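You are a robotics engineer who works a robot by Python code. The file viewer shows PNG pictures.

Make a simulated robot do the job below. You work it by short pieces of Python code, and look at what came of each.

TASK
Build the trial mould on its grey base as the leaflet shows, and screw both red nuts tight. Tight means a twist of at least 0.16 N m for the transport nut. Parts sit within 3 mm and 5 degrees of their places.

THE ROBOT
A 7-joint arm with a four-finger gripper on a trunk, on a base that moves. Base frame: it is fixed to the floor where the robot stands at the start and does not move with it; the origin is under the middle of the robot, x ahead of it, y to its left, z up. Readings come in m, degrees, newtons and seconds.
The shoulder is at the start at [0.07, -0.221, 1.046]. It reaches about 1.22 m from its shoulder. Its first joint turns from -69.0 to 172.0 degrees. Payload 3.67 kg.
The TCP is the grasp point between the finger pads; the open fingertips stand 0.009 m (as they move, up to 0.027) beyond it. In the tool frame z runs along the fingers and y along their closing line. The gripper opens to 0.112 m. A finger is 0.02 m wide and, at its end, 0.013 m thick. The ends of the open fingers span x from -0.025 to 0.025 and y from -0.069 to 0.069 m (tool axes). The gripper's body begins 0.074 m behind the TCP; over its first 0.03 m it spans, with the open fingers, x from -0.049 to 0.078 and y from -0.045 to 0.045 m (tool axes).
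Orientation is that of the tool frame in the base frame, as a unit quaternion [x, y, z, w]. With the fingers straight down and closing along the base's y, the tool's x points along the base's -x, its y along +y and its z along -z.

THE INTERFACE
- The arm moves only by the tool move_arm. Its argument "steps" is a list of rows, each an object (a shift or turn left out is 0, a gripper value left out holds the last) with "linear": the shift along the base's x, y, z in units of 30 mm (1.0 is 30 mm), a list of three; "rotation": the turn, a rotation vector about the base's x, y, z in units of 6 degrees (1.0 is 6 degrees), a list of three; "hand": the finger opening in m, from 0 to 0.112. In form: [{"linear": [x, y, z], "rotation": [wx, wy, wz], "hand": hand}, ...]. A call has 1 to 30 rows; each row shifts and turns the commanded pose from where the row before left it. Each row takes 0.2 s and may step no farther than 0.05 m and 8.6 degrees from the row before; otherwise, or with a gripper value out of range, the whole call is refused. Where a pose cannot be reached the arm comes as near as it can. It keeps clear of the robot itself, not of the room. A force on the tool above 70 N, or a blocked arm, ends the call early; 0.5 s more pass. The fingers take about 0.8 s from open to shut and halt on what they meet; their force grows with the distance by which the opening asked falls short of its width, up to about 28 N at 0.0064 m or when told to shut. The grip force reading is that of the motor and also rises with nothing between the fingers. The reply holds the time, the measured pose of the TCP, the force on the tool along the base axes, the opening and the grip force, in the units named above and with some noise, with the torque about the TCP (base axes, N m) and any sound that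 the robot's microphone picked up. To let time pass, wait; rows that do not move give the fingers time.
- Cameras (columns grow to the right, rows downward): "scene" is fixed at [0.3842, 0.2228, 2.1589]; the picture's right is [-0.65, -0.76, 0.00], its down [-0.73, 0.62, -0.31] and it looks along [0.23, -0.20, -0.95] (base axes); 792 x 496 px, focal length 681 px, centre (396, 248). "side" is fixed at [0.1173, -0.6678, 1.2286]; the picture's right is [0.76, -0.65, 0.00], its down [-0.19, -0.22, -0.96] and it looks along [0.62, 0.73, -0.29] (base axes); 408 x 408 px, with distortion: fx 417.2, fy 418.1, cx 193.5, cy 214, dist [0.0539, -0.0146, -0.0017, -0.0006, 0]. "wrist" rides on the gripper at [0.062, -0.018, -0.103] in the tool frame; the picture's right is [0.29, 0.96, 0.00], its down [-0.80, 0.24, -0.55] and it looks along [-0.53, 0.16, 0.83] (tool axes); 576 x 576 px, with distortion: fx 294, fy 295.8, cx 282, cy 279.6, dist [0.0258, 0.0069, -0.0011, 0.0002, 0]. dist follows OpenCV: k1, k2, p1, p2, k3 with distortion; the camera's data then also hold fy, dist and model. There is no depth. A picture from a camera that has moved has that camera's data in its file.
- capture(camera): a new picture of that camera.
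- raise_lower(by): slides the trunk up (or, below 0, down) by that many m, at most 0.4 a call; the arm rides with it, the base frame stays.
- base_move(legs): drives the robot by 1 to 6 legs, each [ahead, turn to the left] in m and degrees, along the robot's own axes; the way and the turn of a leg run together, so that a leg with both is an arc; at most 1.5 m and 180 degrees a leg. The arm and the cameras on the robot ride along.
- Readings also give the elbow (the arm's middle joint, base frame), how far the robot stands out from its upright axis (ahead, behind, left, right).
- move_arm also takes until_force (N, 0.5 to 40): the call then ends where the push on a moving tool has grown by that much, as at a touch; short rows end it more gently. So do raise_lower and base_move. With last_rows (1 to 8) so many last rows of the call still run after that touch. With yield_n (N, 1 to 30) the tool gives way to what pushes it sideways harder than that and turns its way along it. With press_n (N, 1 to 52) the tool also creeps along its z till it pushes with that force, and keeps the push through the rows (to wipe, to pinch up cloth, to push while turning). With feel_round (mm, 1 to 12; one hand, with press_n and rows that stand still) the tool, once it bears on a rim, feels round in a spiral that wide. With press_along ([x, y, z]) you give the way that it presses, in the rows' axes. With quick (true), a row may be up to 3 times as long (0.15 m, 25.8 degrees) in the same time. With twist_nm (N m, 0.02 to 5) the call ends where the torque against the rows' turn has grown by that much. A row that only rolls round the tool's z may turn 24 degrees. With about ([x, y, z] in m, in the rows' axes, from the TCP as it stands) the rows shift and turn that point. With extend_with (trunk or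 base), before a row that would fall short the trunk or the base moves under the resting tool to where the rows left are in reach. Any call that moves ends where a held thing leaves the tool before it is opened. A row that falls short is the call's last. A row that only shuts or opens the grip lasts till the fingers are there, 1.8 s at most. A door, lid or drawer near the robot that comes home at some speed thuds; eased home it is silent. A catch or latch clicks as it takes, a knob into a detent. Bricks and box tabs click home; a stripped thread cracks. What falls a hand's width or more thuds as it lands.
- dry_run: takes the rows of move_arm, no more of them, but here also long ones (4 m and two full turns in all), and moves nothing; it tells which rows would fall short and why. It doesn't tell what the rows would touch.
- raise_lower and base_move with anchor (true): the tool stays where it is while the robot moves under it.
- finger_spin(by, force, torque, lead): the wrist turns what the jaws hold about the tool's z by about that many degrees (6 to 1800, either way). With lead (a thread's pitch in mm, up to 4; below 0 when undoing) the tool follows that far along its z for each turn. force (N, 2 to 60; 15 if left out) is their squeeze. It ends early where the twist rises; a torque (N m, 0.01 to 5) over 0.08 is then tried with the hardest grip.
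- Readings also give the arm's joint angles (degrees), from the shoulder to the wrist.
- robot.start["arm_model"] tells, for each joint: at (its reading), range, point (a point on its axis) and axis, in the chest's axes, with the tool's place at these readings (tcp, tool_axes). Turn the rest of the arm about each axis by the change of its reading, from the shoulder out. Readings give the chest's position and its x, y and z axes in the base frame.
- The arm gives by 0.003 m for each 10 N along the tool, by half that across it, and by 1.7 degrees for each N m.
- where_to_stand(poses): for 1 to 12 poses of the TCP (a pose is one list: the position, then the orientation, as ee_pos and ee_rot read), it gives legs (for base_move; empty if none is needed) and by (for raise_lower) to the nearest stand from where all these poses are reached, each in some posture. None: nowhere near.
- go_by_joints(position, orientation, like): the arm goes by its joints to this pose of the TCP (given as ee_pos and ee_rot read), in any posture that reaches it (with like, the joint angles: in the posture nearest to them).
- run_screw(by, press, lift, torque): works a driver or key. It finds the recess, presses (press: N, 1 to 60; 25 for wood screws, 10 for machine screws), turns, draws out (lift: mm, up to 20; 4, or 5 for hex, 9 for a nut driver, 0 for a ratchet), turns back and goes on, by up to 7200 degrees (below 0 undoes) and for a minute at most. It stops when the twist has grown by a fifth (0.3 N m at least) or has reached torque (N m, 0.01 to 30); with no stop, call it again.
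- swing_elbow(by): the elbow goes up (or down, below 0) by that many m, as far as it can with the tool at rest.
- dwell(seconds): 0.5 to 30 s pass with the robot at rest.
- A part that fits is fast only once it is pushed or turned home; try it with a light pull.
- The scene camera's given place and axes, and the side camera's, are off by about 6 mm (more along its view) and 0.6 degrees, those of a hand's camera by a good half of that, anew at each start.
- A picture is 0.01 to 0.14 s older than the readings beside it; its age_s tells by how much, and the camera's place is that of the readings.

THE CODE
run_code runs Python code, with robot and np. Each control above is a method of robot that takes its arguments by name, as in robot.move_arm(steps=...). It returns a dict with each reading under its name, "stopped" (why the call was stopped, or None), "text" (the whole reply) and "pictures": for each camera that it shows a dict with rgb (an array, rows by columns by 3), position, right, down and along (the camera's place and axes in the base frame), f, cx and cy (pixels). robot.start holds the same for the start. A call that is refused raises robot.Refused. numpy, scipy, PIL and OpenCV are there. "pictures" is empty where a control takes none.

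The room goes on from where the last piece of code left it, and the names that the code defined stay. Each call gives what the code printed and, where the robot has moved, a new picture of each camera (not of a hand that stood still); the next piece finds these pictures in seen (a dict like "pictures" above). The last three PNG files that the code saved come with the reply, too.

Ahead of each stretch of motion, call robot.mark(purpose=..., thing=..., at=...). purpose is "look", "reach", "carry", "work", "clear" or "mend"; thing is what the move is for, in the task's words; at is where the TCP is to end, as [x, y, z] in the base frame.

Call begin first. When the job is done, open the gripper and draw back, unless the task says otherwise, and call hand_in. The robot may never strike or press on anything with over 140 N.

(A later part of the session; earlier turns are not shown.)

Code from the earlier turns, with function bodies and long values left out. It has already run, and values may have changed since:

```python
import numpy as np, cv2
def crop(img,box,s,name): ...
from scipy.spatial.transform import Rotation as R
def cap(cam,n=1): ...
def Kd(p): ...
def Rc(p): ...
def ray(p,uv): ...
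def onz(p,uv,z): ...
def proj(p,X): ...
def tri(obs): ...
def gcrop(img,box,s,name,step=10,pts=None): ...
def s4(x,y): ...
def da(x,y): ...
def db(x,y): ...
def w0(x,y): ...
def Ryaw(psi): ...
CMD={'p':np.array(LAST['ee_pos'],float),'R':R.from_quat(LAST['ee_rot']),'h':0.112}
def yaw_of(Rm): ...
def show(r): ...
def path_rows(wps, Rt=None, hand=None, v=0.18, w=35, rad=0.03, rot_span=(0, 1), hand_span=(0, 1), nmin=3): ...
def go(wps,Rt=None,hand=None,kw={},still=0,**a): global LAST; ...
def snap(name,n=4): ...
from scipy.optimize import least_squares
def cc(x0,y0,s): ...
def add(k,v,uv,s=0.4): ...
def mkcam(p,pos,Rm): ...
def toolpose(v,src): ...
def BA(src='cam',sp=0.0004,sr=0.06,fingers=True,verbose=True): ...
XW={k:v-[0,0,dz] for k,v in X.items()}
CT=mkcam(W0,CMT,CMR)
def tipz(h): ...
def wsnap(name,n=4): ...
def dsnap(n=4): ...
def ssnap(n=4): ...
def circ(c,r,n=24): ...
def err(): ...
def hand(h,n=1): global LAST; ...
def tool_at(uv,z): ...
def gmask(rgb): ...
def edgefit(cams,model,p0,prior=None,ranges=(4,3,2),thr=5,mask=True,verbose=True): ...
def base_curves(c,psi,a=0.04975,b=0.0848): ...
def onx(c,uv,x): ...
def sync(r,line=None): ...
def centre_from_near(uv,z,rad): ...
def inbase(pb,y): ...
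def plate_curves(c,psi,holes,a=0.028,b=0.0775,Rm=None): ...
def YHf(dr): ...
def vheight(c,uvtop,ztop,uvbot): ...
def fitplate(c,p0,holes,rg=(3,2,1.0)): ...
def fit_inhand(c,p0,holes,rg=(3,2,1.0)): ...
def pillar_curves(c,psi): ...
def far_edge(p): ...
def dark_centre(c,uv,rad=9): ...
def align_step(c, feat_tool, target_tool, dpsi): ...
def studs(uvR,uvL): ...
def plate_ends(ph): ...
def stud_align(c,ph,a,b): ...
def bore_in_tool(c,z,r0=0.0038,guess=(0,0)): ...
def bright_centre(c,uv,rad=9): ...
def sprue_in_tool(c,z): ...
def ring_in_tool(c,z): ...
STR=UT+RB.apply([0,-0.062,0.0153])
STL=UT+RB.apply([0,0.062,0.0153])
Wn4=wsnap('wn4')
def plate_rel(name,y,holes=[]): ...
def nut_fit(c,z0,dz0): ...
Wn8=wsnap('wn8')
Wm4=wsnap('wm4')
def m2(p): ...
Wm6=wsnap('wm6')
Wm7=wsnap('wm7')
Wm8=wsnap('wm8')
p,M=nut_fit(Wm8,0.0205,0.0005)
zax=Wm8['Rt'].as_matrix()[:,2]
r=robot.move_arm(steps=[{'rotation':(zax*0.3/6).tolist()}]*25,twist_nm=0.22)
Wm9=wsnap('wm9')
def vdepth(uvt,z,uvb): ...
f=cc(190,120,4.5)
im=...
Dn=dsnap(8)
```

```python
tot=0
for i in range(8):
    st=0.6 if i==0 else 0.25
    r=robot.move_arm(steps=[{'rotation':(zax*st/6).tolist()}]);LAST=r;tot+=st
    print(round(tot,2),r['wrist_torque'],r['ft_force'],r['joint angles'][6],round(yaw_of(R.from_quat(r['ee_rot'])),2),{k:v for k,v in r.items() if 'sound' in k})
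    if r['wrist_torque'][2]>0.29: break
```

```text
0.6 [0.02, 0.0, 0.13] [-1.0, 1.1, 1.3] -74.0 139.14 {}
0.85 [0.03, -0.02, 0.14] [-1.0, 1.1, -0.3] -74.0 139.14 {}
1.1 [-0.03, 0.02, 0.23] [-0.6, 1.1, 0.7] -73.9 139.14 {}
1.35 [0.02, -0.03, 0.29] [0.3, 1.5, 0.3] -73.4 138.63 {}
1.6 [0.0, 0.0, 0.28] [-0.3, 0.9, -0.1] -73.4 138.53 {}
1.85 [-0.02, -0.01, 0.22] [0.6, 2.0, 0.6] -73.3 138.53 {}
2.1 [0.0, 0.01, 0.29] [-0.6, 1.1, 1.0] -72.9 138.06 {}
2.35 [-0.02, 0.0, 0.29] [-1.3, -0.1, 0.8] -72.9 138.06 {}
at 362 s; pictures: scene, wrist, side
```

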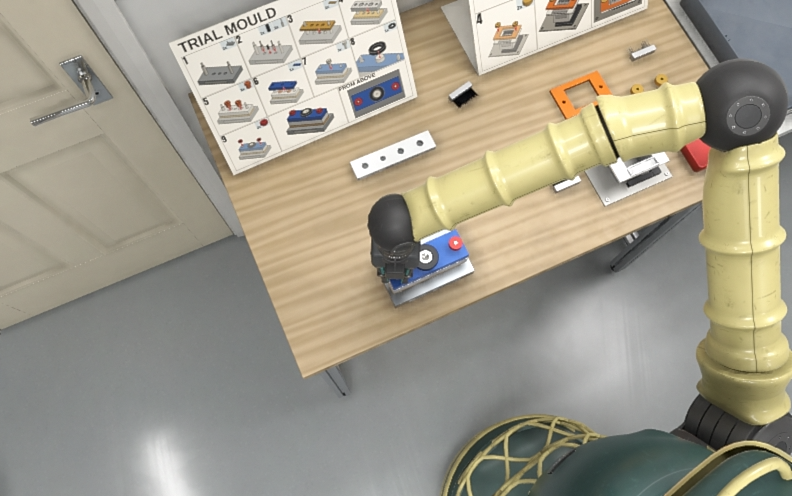

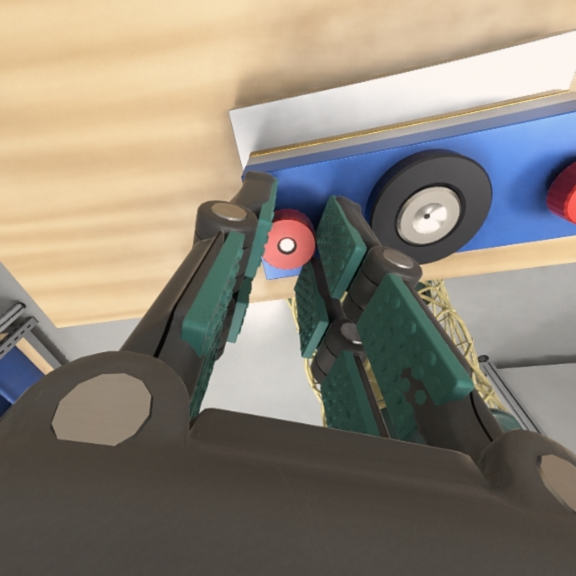

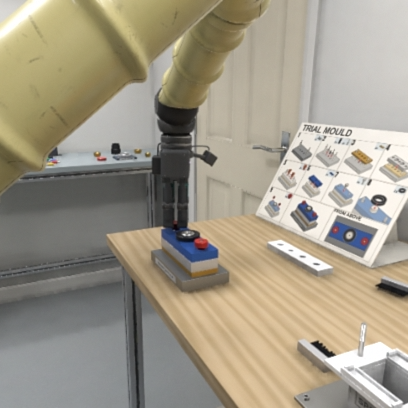

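```python
Wa=wsnap('wm10')
r=robot.move_arm(steps=[{'rotation':(zax*0.8/6).tolist()}]*20,twist_nm=0.1);LAST=r;show(r)
Wb=wsnap('wm11')
im=np.hstack([Wa['rgb'][200:280,250:325],Wb['rgb'][200:280,250:325]]).astype(float)
gcrop(np.clip(im*1.5,0,255).astype(np.uint8),(0,0,150,80),9,'a.png',step=50)
```

```text
wm10 tool [0.6396 0.0021 0.9686] yaw 138.02 zax [-0.81  0.64]
t 365.2 pos [0.6406, -0.0007, 0.9681] yaw 128.15 zax [-0.88  0.81] F [-0.4, 0.9, 0.7] T [0.04, -0.01, 0.04] open 0.0232 gf 27.9 stop stopped in row 13: the torque grew by the amount asked; the commanded pose is now the measured one
    {"joints allow a turn about the tool's z of": [200.0, -120.0], 'stopped in row 13': 'the torque grew by the amount asked; the commanded pose is now the measured one'}
wm11 tool [0.6406 0.001  0.969 ] yaw 128.24 zax [-0.85  0.75]
at 365 s; pictures: scene, wrist, side, a.png
```

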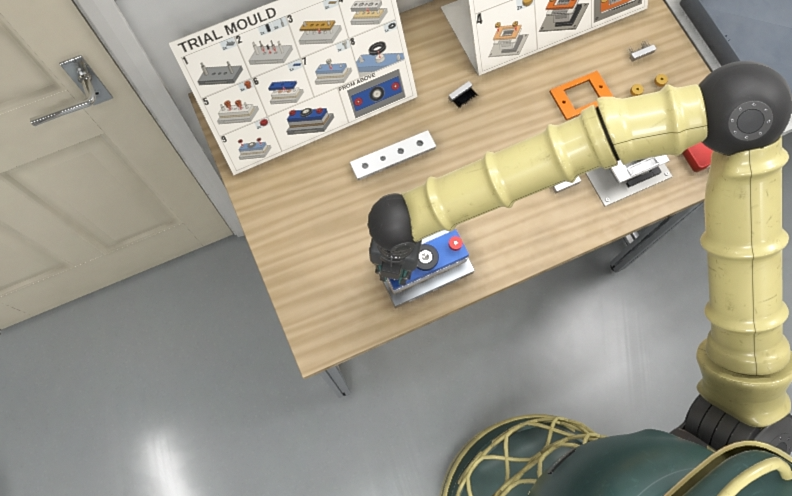

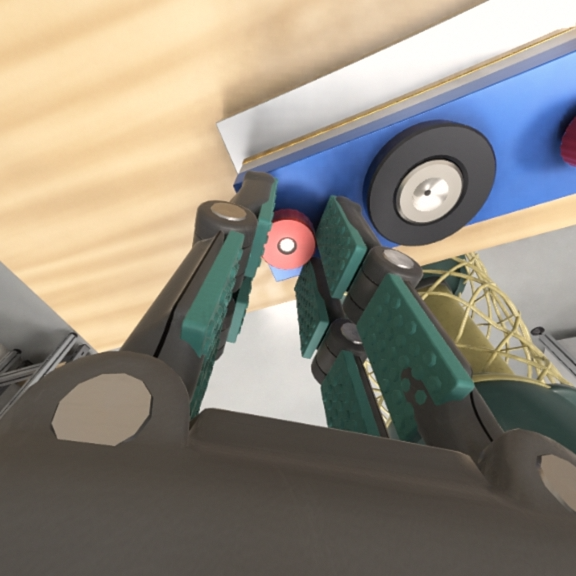

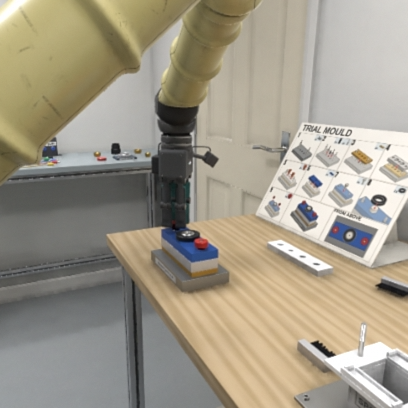

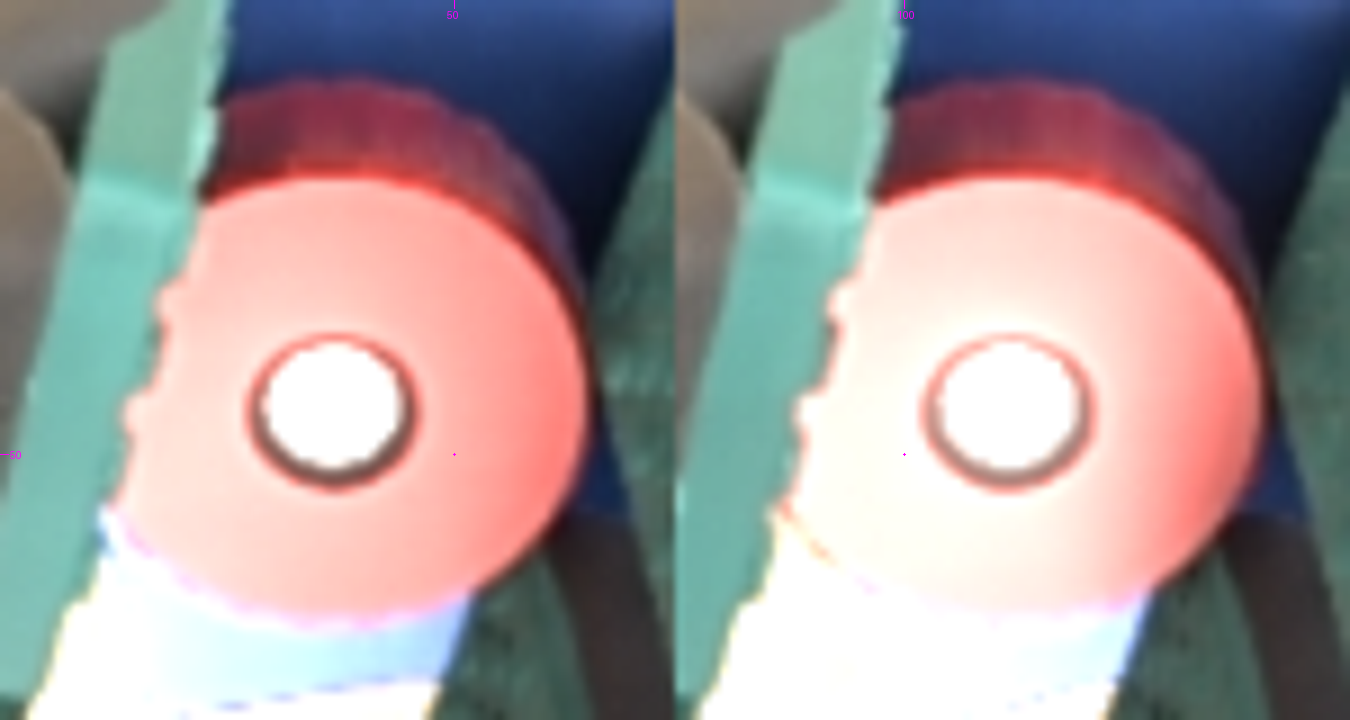

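```python
CMD['R']=Wb['Rt'];CMD['p']=np.r_[STL[:2]+[0.0005,0],0.9682];CMD['h']=0
robot.mark(purpose='clear',thing='second red nut',at=(CMD['p']+[0,0,0.02]).tolist())
hand(0.036)
tgt=np.r_[STR[:2],0.9685]
robot.mark(purpose='reach',thing='first red nut',at=tgt.tolist())
r=go([np.r_[CMD['p'][:2],0.998],np.r_[tgt[:2],0.998],tgt],Ryaw(100),v=0.06,rad=0.014,rot_span=(0.12,0.85),still=4)
Wc=wsnap('wc1');p,M=nut_fit(Wc,0.0222,0.0003)
gcrop(Wc['rgb'],(230,180,350,300),8,'a.png',pts=M)
gcrop(Wc['rgb'],(180,280,320,420),7,'b.png')
```

```text
t 365.8 pos [0.6408, -0.001, 0.968] yaw 128.15 zax [-0.88  0.81] F [0.1, 0.7, 0.0] T [-0.01, 0.0, 0.02] open 0.0366 gf 0.1 stop None
    {'mean force': [-0.26, 0.44, -0.12], "joints allow a turn about the tool's z of": [200.0, -120.0]}
t 370.4 pos [0.6076, -0.1192, 0.9701] yaw 99.98 zax [-0.1   0.24] F [0.0, 0.1, 0.0] T [-0.01, 0.0, -0.01] open 0.0366 gf 0.1 stop None
    {'mean force': [-0.07, 0.09, -0.02], "joints allow a turn about the tool's z of": [210.0, -140.0]}
wc1 tool [ 0.6067 -0.1187  0.9679] yaw 99.85 zax [-0.14  0.17]
edgefit n 79 inl 73 med px 0.17 [-0.002  -0.0001  0.0241  0.0004  0.0129]
at 370 s; pictures: scene, wrist, side, a.png, b.png
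```

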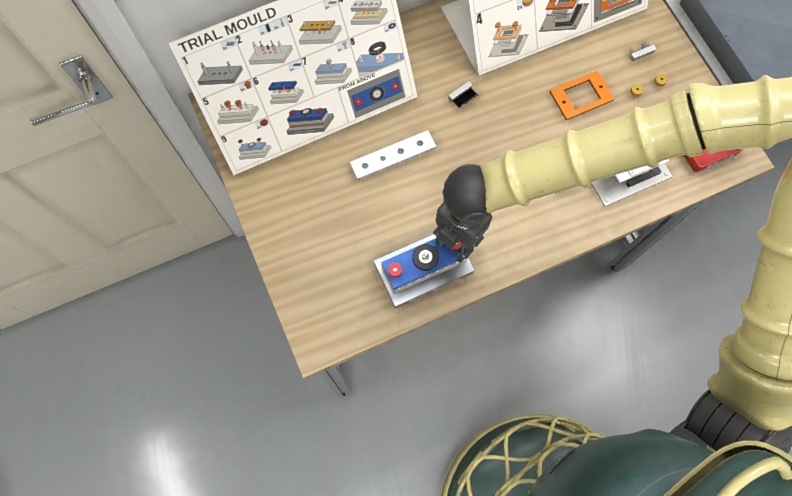

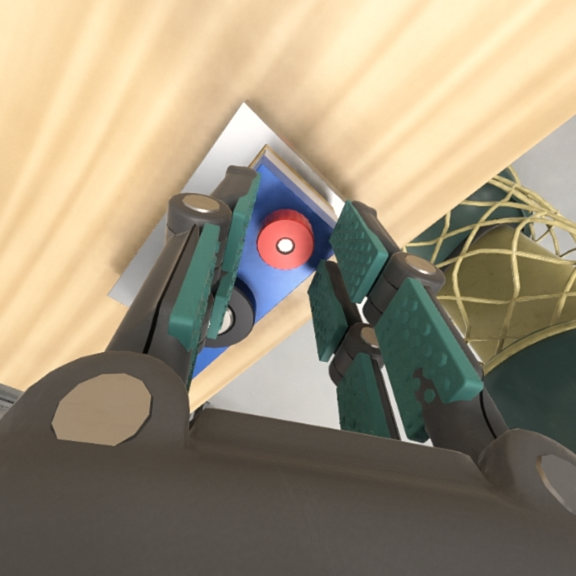

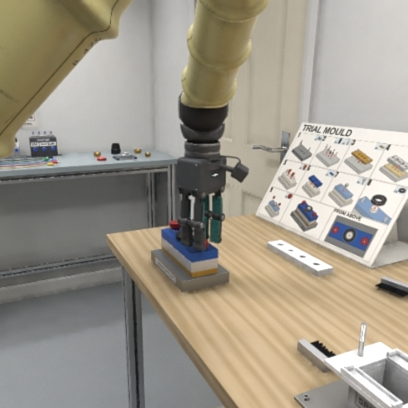

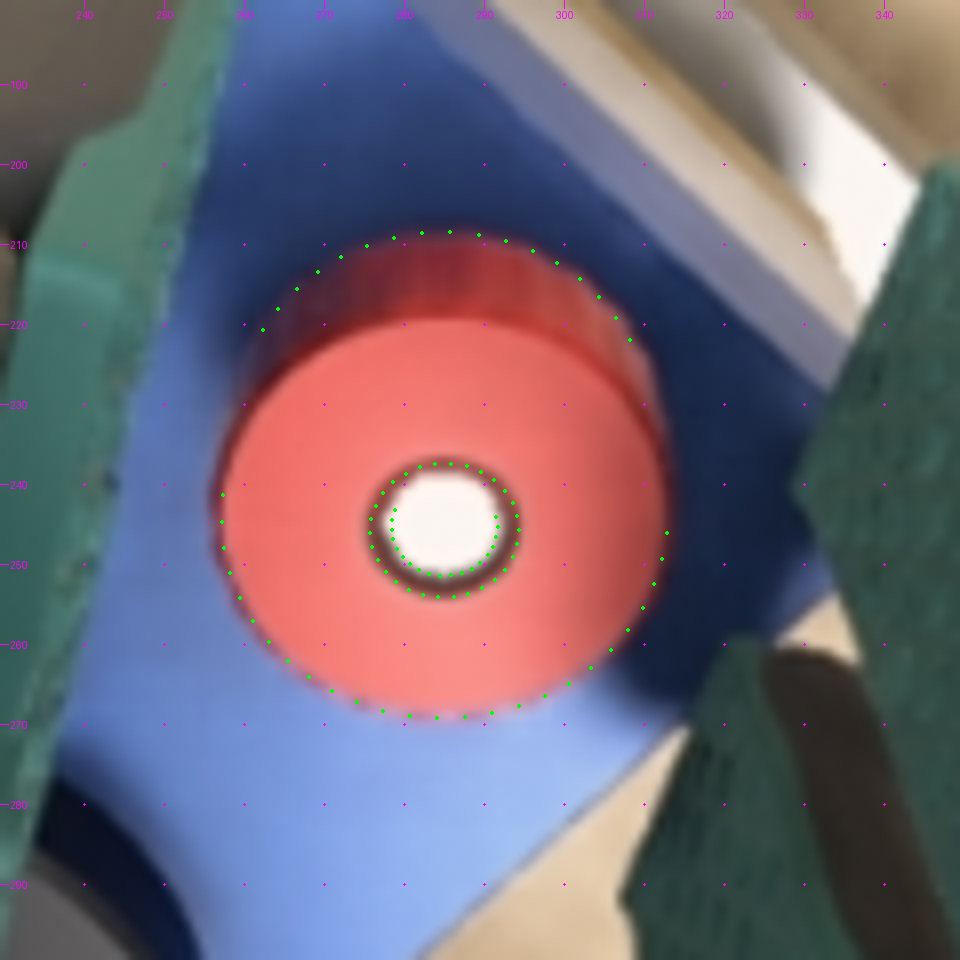

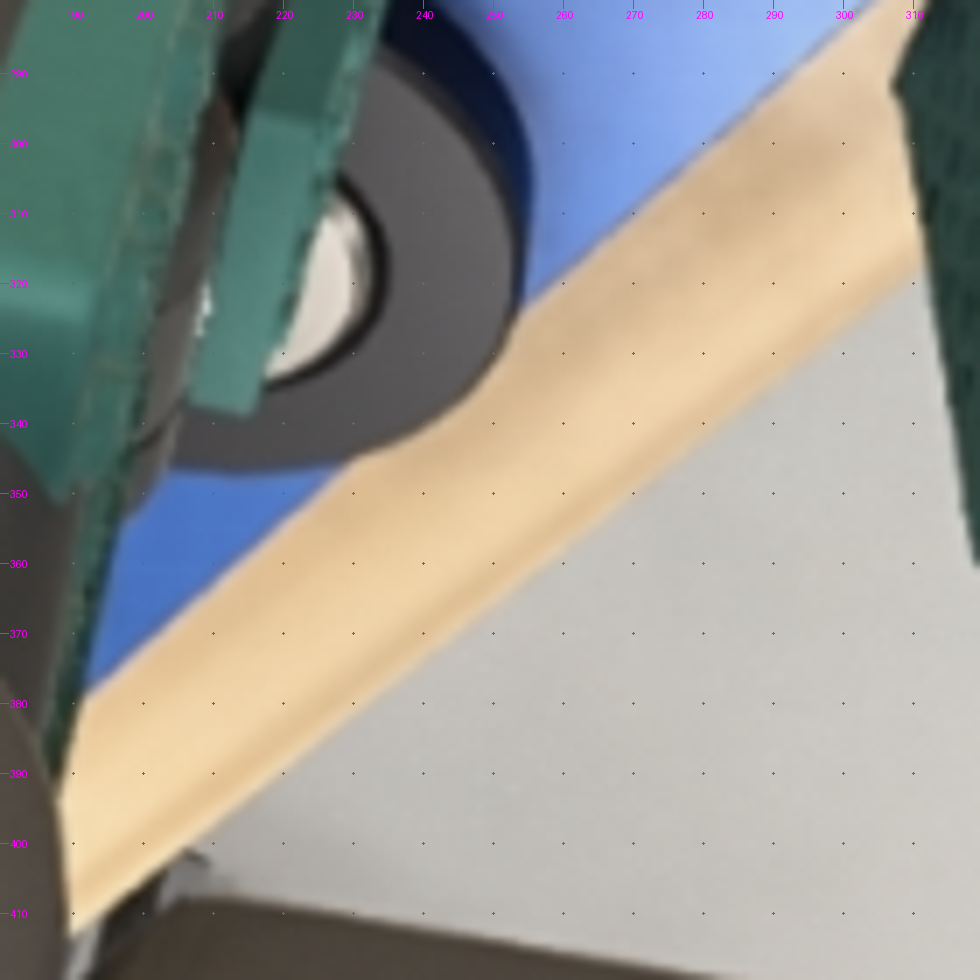

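```python
q=tool_at(cc(230,180,8)(444,530),0.0213);print(q)
d=Wc['Rt'].apply([q[0],q[1],0])
robot.mark(purpose='work',thing='first red nut',at=tgt.tolist())
r=robot.move_arm(steps=[{'linear':(d/0.03).tolist(),'hand':0.030},{'hand':0.0},{'linear':[0,0,0]},{'linear':[0,0,0]}]);LAST=r;show(r);CMD['h']=0
zax=Wc['Rt'].as_matrix()[:,2]
r=robot.move_arm(steps=[{'rotation':(zax*0.4/6).tolist()}]*30,twist_nm=0.25);LAST=r;show(r)
```

```text
[-0.0004853  -0.00061956  0.0213    ]
t 371.8 pos [0.6093, -0.1202, 0.9687] yaw 99.98 zax [-0.1   0.24] F [-2.4, -3.1, 1.1] T [-0.08, -0.06, 0.08] open 0.0235 gf 27.8 stop None
    {'mean force': [-1.2, -2.47, 0.9], "joints allow a turn about the tool's z of": [210.0, -140.0]}
t 381.2 pos [0.6093, -0.1202, 0.9686] yaw 88.22 zax [-0.   -0.16] F [-1.3, 0.7, 0.4] T [0.01, 0.0, 0.09] open 0.0232 gf 27.3 stop None
    {"joints allow a turn about the tool's z of": [200.0, -150.0]}
at 381 s; pictures: scene, wrist, side
```

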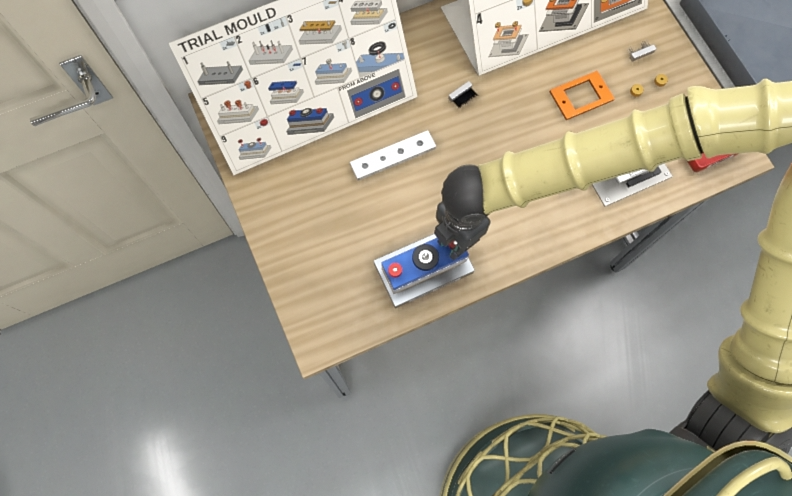

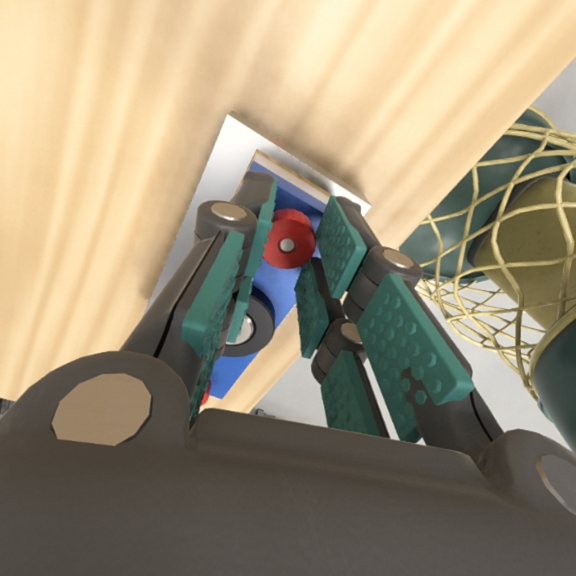

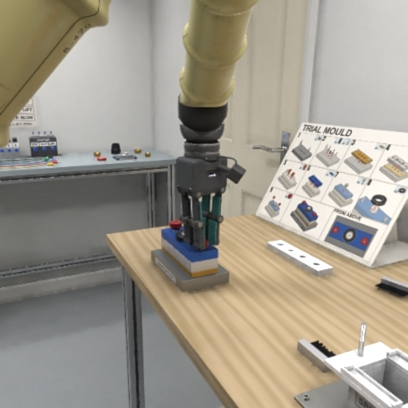

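```python
def snug(target,step=4.0,nmax=12):
    global LAST
    tot=0;T=LAST['wrist_torque'][2]
    for i in range(nmax):
        st=step if T<target-0.06 else step/2
        r=robot.move_arm(steps=[{'rotation':(zax*st/2/6).tolist()}]*2);LAST=r;tot+=st;T=r['wrist_torque'][2]
        print(r['time_s'],round(tot,2),r['wrist_torque'],r['ft_force'],round(yaw_of(R.from_quat(r['ee_rot'])),2),r['opening'],r['stopped'],{k:v for k,v in r.items() if 'sound' in k})
        if T>=target or r['stopped']: break
Wa=wsnap('wc2')
snug(0.27)
Wb=wsnap('wc3')
im=np.hstack([Wa['rgb'][200:280,250:325],Wb['rgb'][200:280,250:325]]).astype(float)
gcrop(np.clip(im*1.3,0,255).astype(np.uint8),(0,0,150,80),9,'a.png',step=50)
```

```text
wc2 tool [ 0.6073 -0.1188  0.9682] yaw 88.23 zax [-0.1  -0.16]
381.9 4.0 [0.02, 0.02, 0.14] [0.3, 0.8, 1.1] 84.41 0.0232 None {}
382.5 8.0 [-0.02, 0.02, 0.26] [-2.9, -1.5, 1.4] 80.43 0.0232 None {}
383.1 10.0 [0.01, 0.03, 0.36] [0.0, 0.0, 0.0] 78.55 0.0232 None {}
wc3 tool [ 0.6079 -0.1191  0.9684] yaw 78.54 zax [-0.    0.09]
at 383 s; pictures: scene, wrist, side, a.png
```

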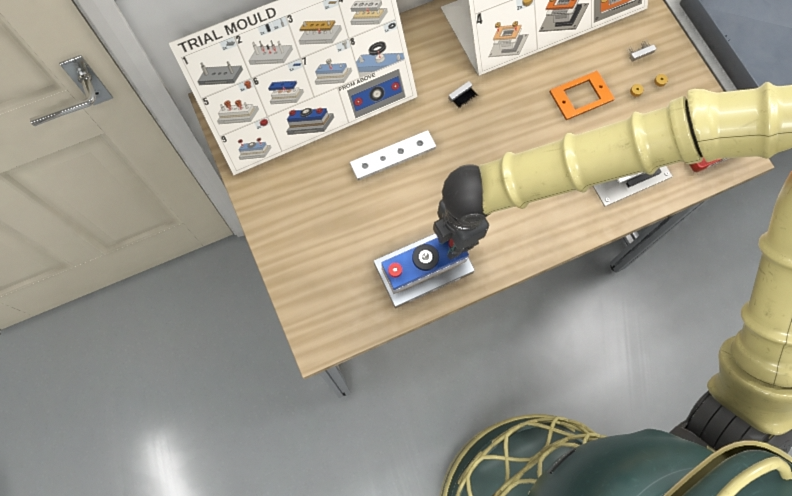

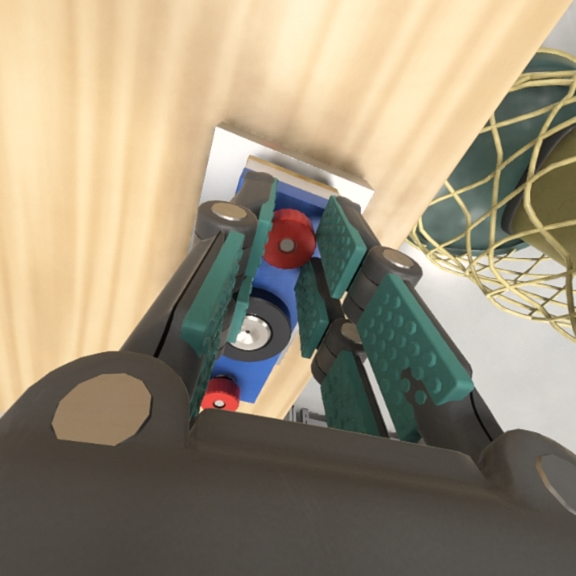

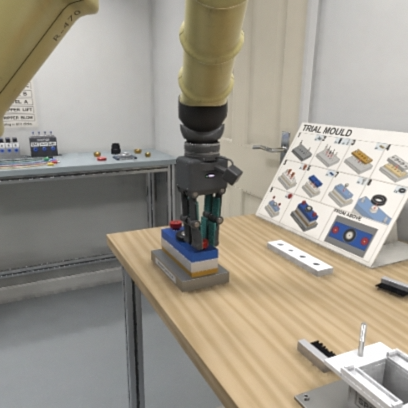

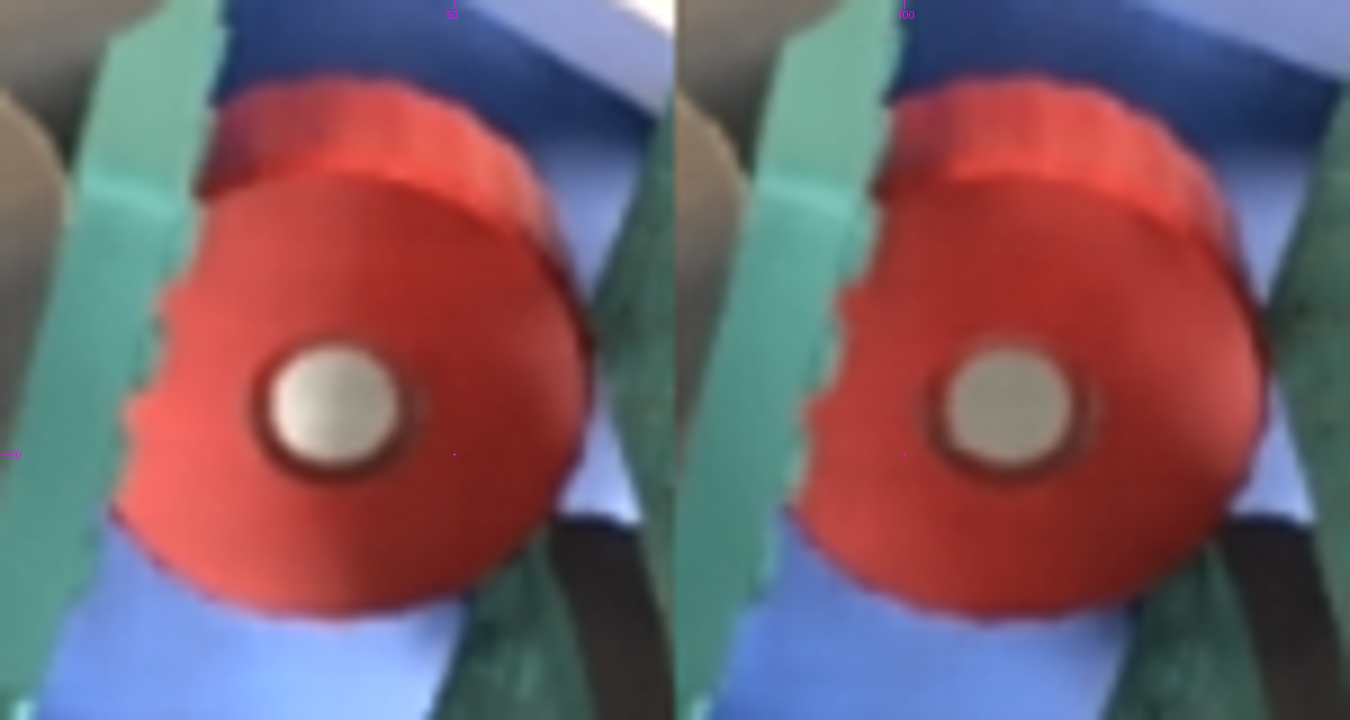

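```python
print(LAST['ee_pos'],LAST['ee_rot'],LAST['wrist_torque'])
robot.mark(purpose='clear',thing='first red nut',at=[0.6075,-0.119,0.998])
r=hand(0.036,2)
Rm=R.from_quat(r['ee_rot']);print(yaw_of(Rm),yaw_of(Wb['Rt']))
```

```text
[0.6093, -0.1202, 0.9685] [-0.633, 0.774, 0.0, 0.0] [0.01, 0.03, 0.36]
t 383.8 pos [0.6098, -0.1187, 0.9681] yaw 78.07 zax [0. 0.] F [0.5, -0.2, 0.5] T [-0.02, 0.01, 0.01] open 0.0362 gf 0.1 stop None
    {'mean force': [-0.21, 0.21, 0.22], "joints allow a turn about the tool's z of": [190.0, -160.0]}
78.07102579749377 78.54127589100325
at 384 s; pictures: scene, wrist, side
```

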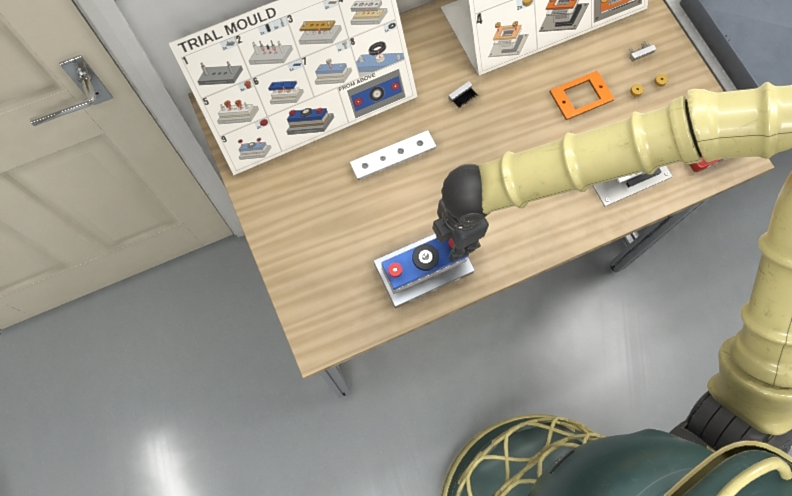

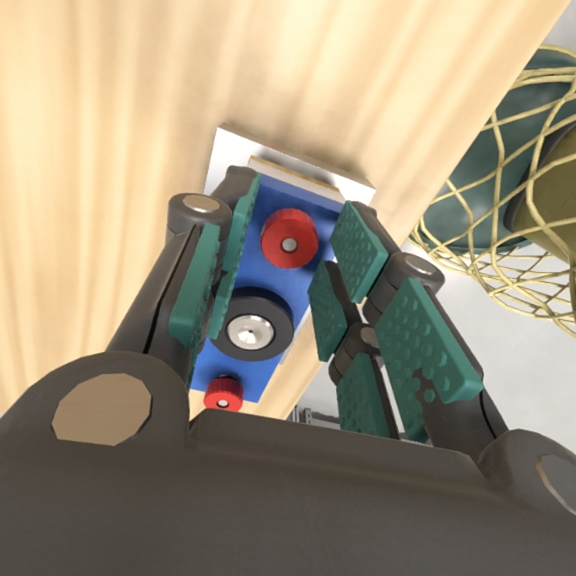

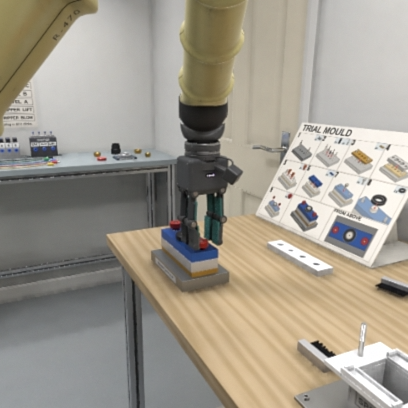

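```python
Wc=wsnap('n1c')
CMD['R']=Wc['Rt'];print(CMD['p'],Wc['t'])
```

```text
n1c tool [ 0.6082 -0.1192  0.9687] yaw 77.99 zax [-0.04  0.05]
[ 0.60677214 -0.11895878  0.9685    ] [ 0.6081535  -0.11918623  0.96865378]
at 384 s; pictures: none, as the robot has not moved
```

```python
CMD['p']=Wc['t'].copy()
tgt=np.r_[STL[0]+0.0003,STL[1],0.9687]
robot.mark(purpose='reach',thing='second red nut',at=tgt.tolist())
r=go([np.r_[CMD['p'][:2],0.998],np.r_[tgt[:2],0.998],tgt],Ryaw(75),v=0.07,rad=0.014,still=4)
Wd=wsnap('n2c')
from PIL import Image
Image.fromarray(np.asarray(Wd['rgb']).astype(np.uint8)).crop((206,165,366,325)).resize((960,960),Image.LANCZOS).save('n2c.png')
```

```text
t 387.9 pos [0.6395, 0.0001, 0.9694] yaw 74.89 zax [0. 0.] F [0.5, 0.6, 0.3] T [0.0, -0.01, -0.03] open 0.0362 gf 0.2 stop None
    {'mean force': [-0.13, -0.07, -0.29], "joints allow a turn about the tool's z of": [150.0, -170.0]}
n2c tool [0.6394 0.0025 0.9693] yaw 74.95 zax [0.03 0.07]
at 388 s; pictures: scene, wrist, side, n2c.png
```

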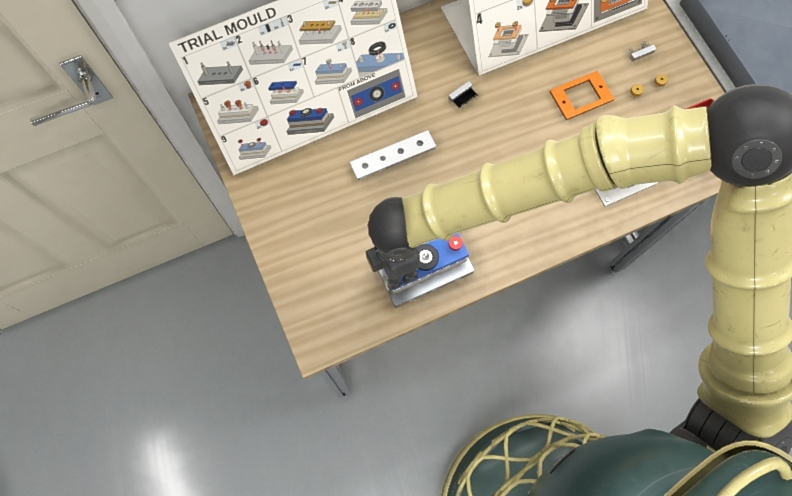

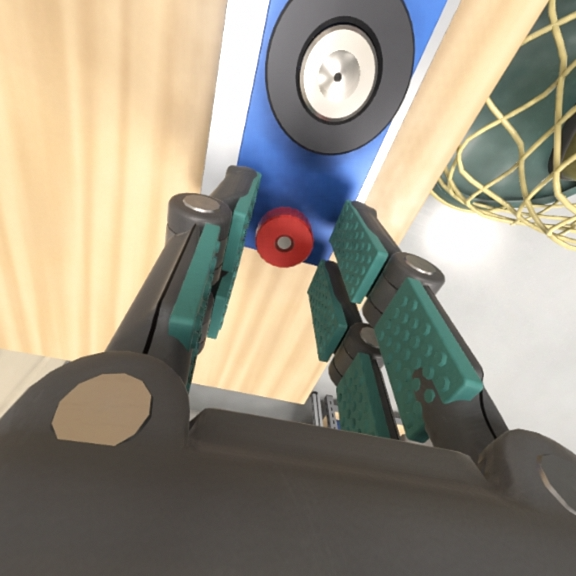

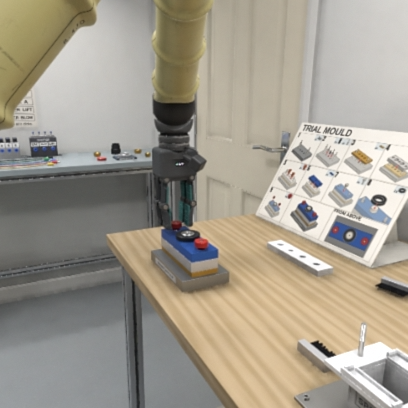

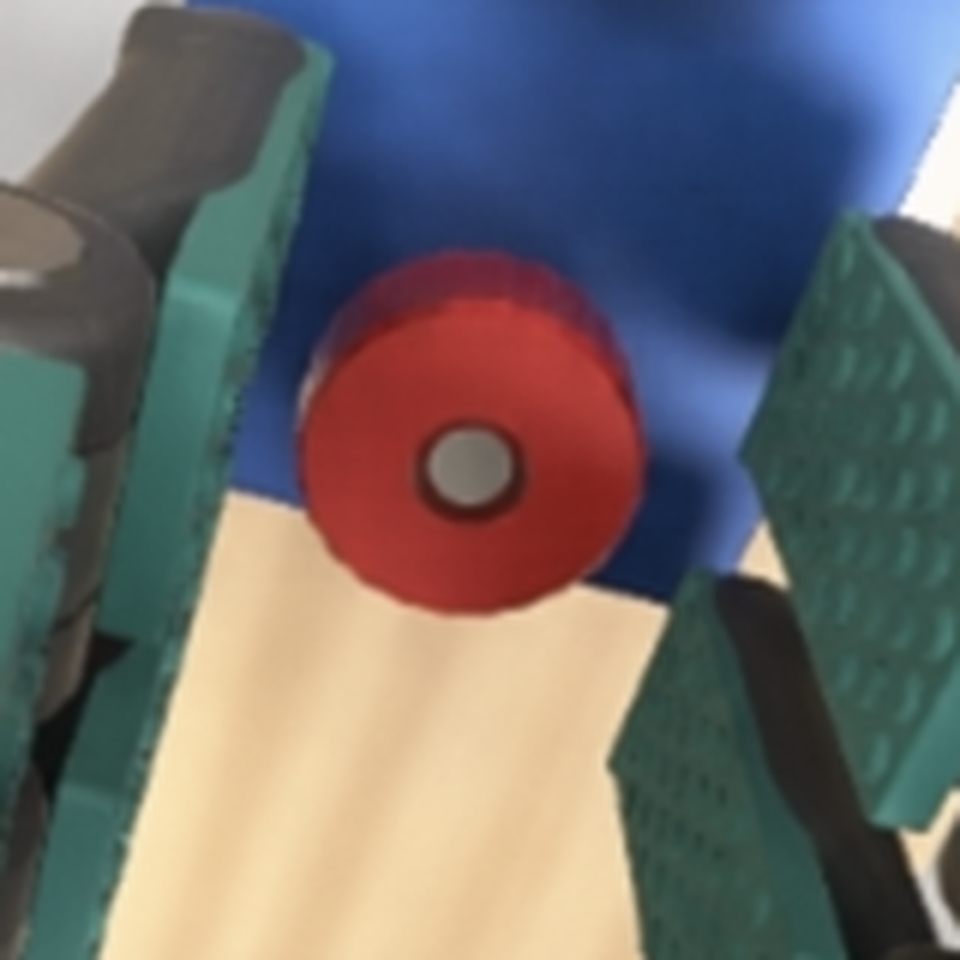

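```python
for z in (0.0205,0.0213,0.022):
    q=tool_at((283.9,242.9),z);print(z,q.round(4),(Wd['t']+Wd['Rt'].apply(q)).round(4))
print(tool_at((286.5,245),0.0213))
print(CMD['p'])
```

```text
0.0205 [ 0.0011 -0.0016  0.0205] [0.6407 0.0011 0.9488]
0.0213 [ 0.0007 -0.0015  0.0213] [0.6406 0.0015 0.948 ]
0.022 [ 0.0004 -0.0014  0.022 ] [0.6406 0.0018 0.9473]
[ 5.34354478e-05 -9.43574376e-05  2.13000000e-02]
[6.39682626e-01 6.76315220e-04 9.68700000e-01]
at 388 s; pictures: none, as the robot has not moved
```

```python
d=np.array([0.0012,-0.0010,-0.0005])
robot.mark(purpose='reach',thing='second red nut',at=(Wd['t']+d).tolist())
r=robot.move_arm(steps=[{'linear':(d/0.03).tolist(),'hand':0.031},{'linear':[0,0,0]},{'hand':0.0},{'linear':[0,0,0]},{'linear':[0,0,0]}]);LAST=r;show(r)
CMD['p']=CMD['p']+d;CMD['h']=0
We=wsnap('n2d');zax=We['Rt'].as_matrix()[:,2]
Image.fromarray(np.asarray(We['rgb']).astype(np.uint8)).crop((206,165,366,325)).resize((960,960),Image.LANCZOS).save('n2d.png')
```

```text
t 389.3 pos [0.6404, 0.0001, 0.9682] yaw 74.89 zax [-0.07  0.09] F [-0.8, 2.2, -0.1] T [0.0, -0.02, -0.02] open 0.0232 gf 27.8 stop None
    {'mean force': [-0.02, 1.46, -0.23], "joints allow a turn about the tool's z of": [150.0, -170.0]}
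n2d tool [ 6.398e-01 -3.000e-04  9.679e-01] yaw 75.05 zax [-0.1   0.03]
at 389 s; pictures: scene, wrist, side, n2d.png
```

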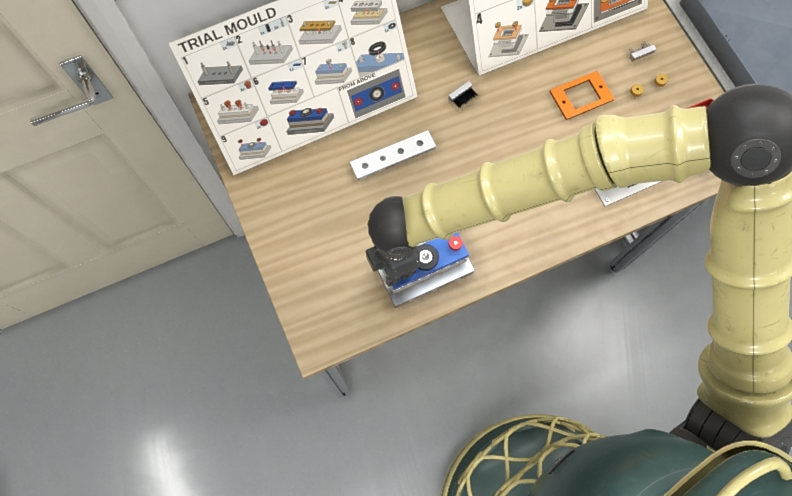

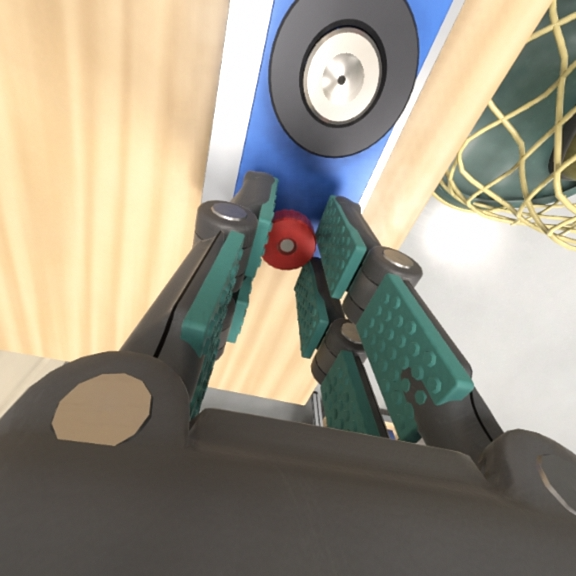

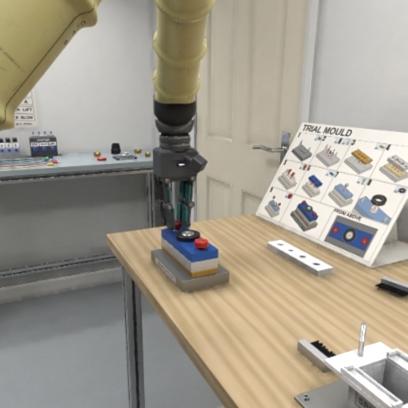

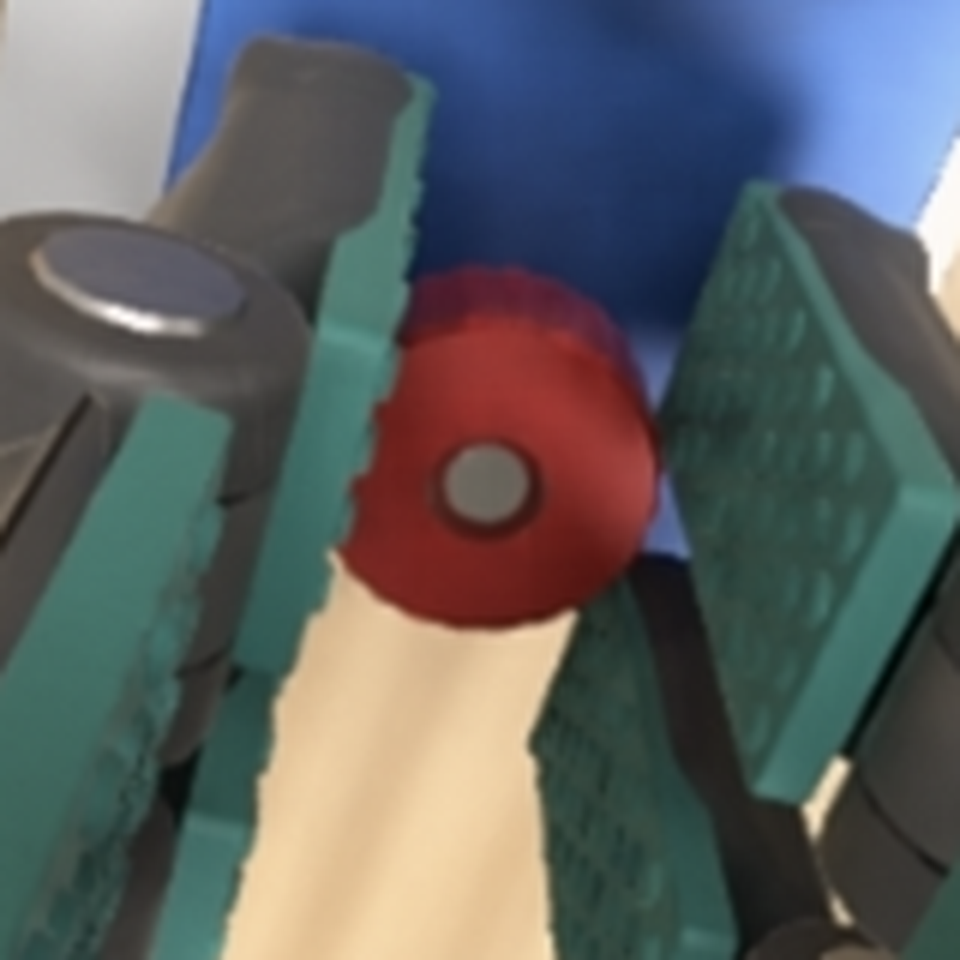

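```python
robot.mark(purpose='work',thing='second red nut',at=We['t'].tolist())
r=robot.move_arm(steps=[{'rotation':(zax*0.3/6).tolist()}]*30,twist_nm=0.24);LAST=r;show(r)
Wf=wsnap('n2e');print('turned',yaw_of(We['Rt'])-yaw_of(Wf['Rt']))
print(r['text'][:600])
```

```text
t 392.9 pos [0.6404, 0.0001, 0.9682] yaw 72.59 zax [0.12 0.23] F [-0.9, 1.6, 0.6] T [0.02, 0.01, 0.0] open 0.0232 gf 27.6 stop stopped in row 10: the torque grew by the amount asked; the commanded pose is now the measured one
    {"joints allow a turn about the tool's z of": [140.0, -170.0], 'stopped in row 10': 'the torque grew by the amount asked; the commanded pose is now the measured one'}
n2e tool [ 6.397e-01 -2.000e-04  9.677e-01] yaw 72.63 zax [-0.04  0.23]
turned 2.4186271449622865
time_s: 392.9
ee_pos: [0.6404, 0.0001, 0.9682]
ee_rot: [-0.592, 0.806, 0.001, 0.002]
ft_force: [-0.9, 1.6, 0.6]
wrist_torque: [0.02, 0.01, 0.0]
opening: 0.0232
gripper_force: 27.6
joint angles: [144.1, 13.7, 40.1, 111.0, -40.2, -53.9, -17.0]
elbow: [0.3914, -0.3186, 1.4476]
joints allow a turn about the tool's z of: [140.0, -170.0]
trunk travel left (down, up): [-0.5, 0.34]
robot x, y, heading: [0.0016, 0.0029, -0.1]
stands out: [0.707, 0.28, 0.3, 0.408]
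chest position: [-0.0005, -0.0008, 1.0513]
chest axes: [[1.0, 0.0, -0.0001], [0.0, 1.0, 0.0002], [0.0001, -0.0002, 1.0]]
stopped in row 10: t
at 393 s; pictures: scene, wrist, side
```

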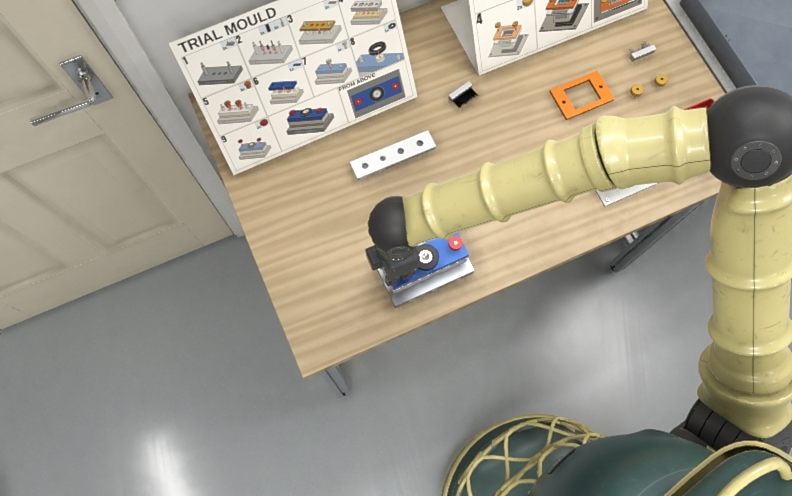

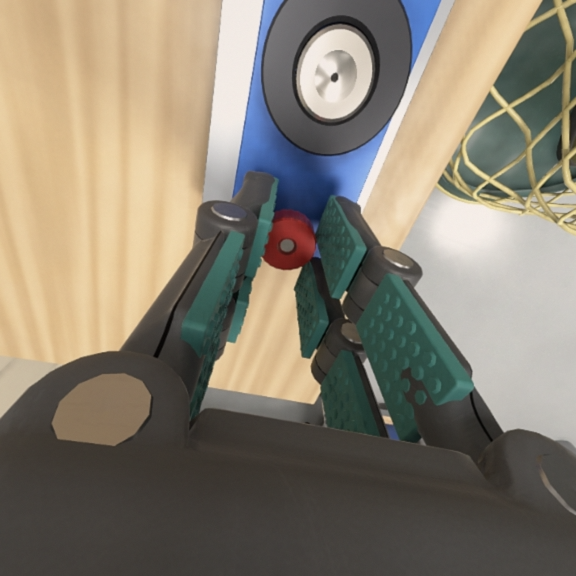

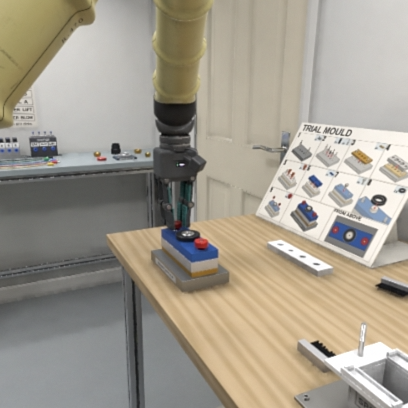

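```python
zax=Wf['Rt'].as_matrix()[:,2]
robot.mark(purpose='work',thing='second red nut',at=Wf['t'].tolist())
tot=0
for st in [0.6,0.6,0.8,1,1,1.5,1.5,1.5]:
    r=robot.move_arm(steps=[{'rotation':(zax*st/6).tolist()}]);LAST=r;tot+=st
    print(r['time_s'],round(tot,2),r['wrist_torque'],r['ft_force'],round(yaw_of(R.from_quat(r['ee_rot'])),2),r['opening'],r['stopped'],{k:v for k,v in r.items() if 'sound' in k})
    if r['wrist_torque'][2]>=0.28 or r['stopped']: break
Wg=wsnap('n2f')
```

```text
393.3 0.6 [0.01, 0.01, 0.24] [-0.6, 0.7, 0.4] 72.5 0.0232 None {}
393.7 1.2 [0.02, -0.01, 0.26] [-0.9, 0.4, 1.0] 71.93 0.0232 None {}
394.1 2.0 [0.03, 0.0, 0.29] [-0.8, 1.1, 0.2] 71.19 0.0232 None {}
n2f tool [6.407e-01 4.000e-04 9.687e-01] yaw 71.16 zax [-0.05  0.4 ]
at 394 s; pictures: scene, wrist, side
```

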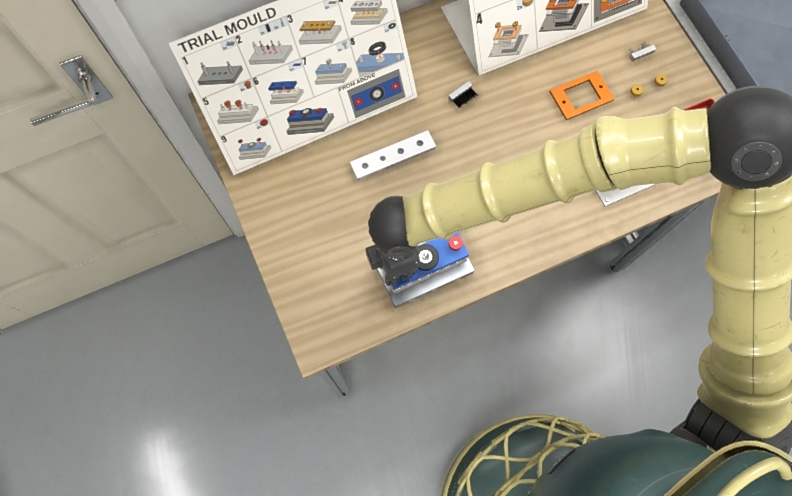

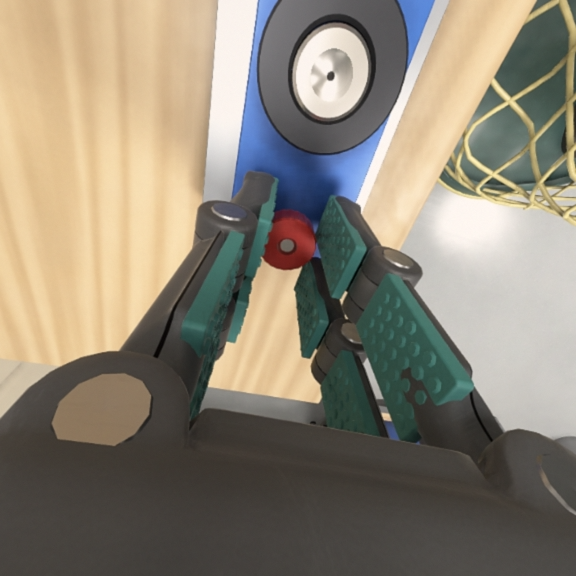

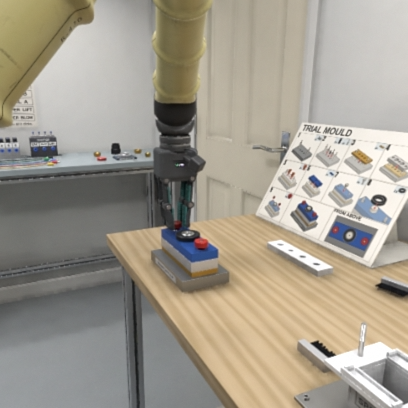

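```python
robot.mark(purpose='clear',thing='second red nut',at=[0.640,0.0005,0.998])
r=hand(0.036,2)
Wh=wsnap('n2g')
CMD['R']=Wh['Rt'];CMD['p']=np.array([0.6402,0.0003,0.9684])
tgt=np.r_[0.6074,-0.1191,0.9684]
robot.mark(purpose='reach',thing='first red nut',at=tgt.tolist())
r=go([np.r_[CMD['p'][:2],0.998],np.r_[tgt[:2],0.998],tgt],Ryaw(76),v=0.07,rad=0.014,still=4)
Wi=wsnap('n1d')
Image.fromarray(np.asarray(Wi['rgb']).astype(np.uint8)).crop((206,165,366,325)).resize((960,960),Image.LANCZOS).save('n1d.png')
```

```text
t 394.9 pos [0.6406, -0.0003, 0.968] yaw 70.62 zax [-0.13  0.19] F [0.1, -1.2, 0.3] T [0.02, 0.03, -0.01] open 0.0363 gf 0.1 stop None
    {'mean force': [-0.26, 0.36, 0.28], "joints allow a turn about the tool's z of": [140.0, -180.0]}
n2g tool [ 6.410e-01 -6.000e-04  9.677e-01] yaw 70.52 zax [-0.12  0.4 ]
t 399.2 pos [0.6088, -0.1189, 0.9677] yaw 76.03 zax [0.02 0.16] F [0.4, 0.1, 0.7] T [0.03, -0.01, -0.04] open 0.0363 gf 0.1 stop None
    {'mean force': [0.32, 0.07, 0.07], "joints allow a turn about the tool's z of": [190.0, -160.0]}
n1d tool [ 0.6069 -0.1198  0.9683] yaw 75.99 zax [-0.03  0.09]
at 399 s; pictures: scene, wrist, side, n1d.png
```

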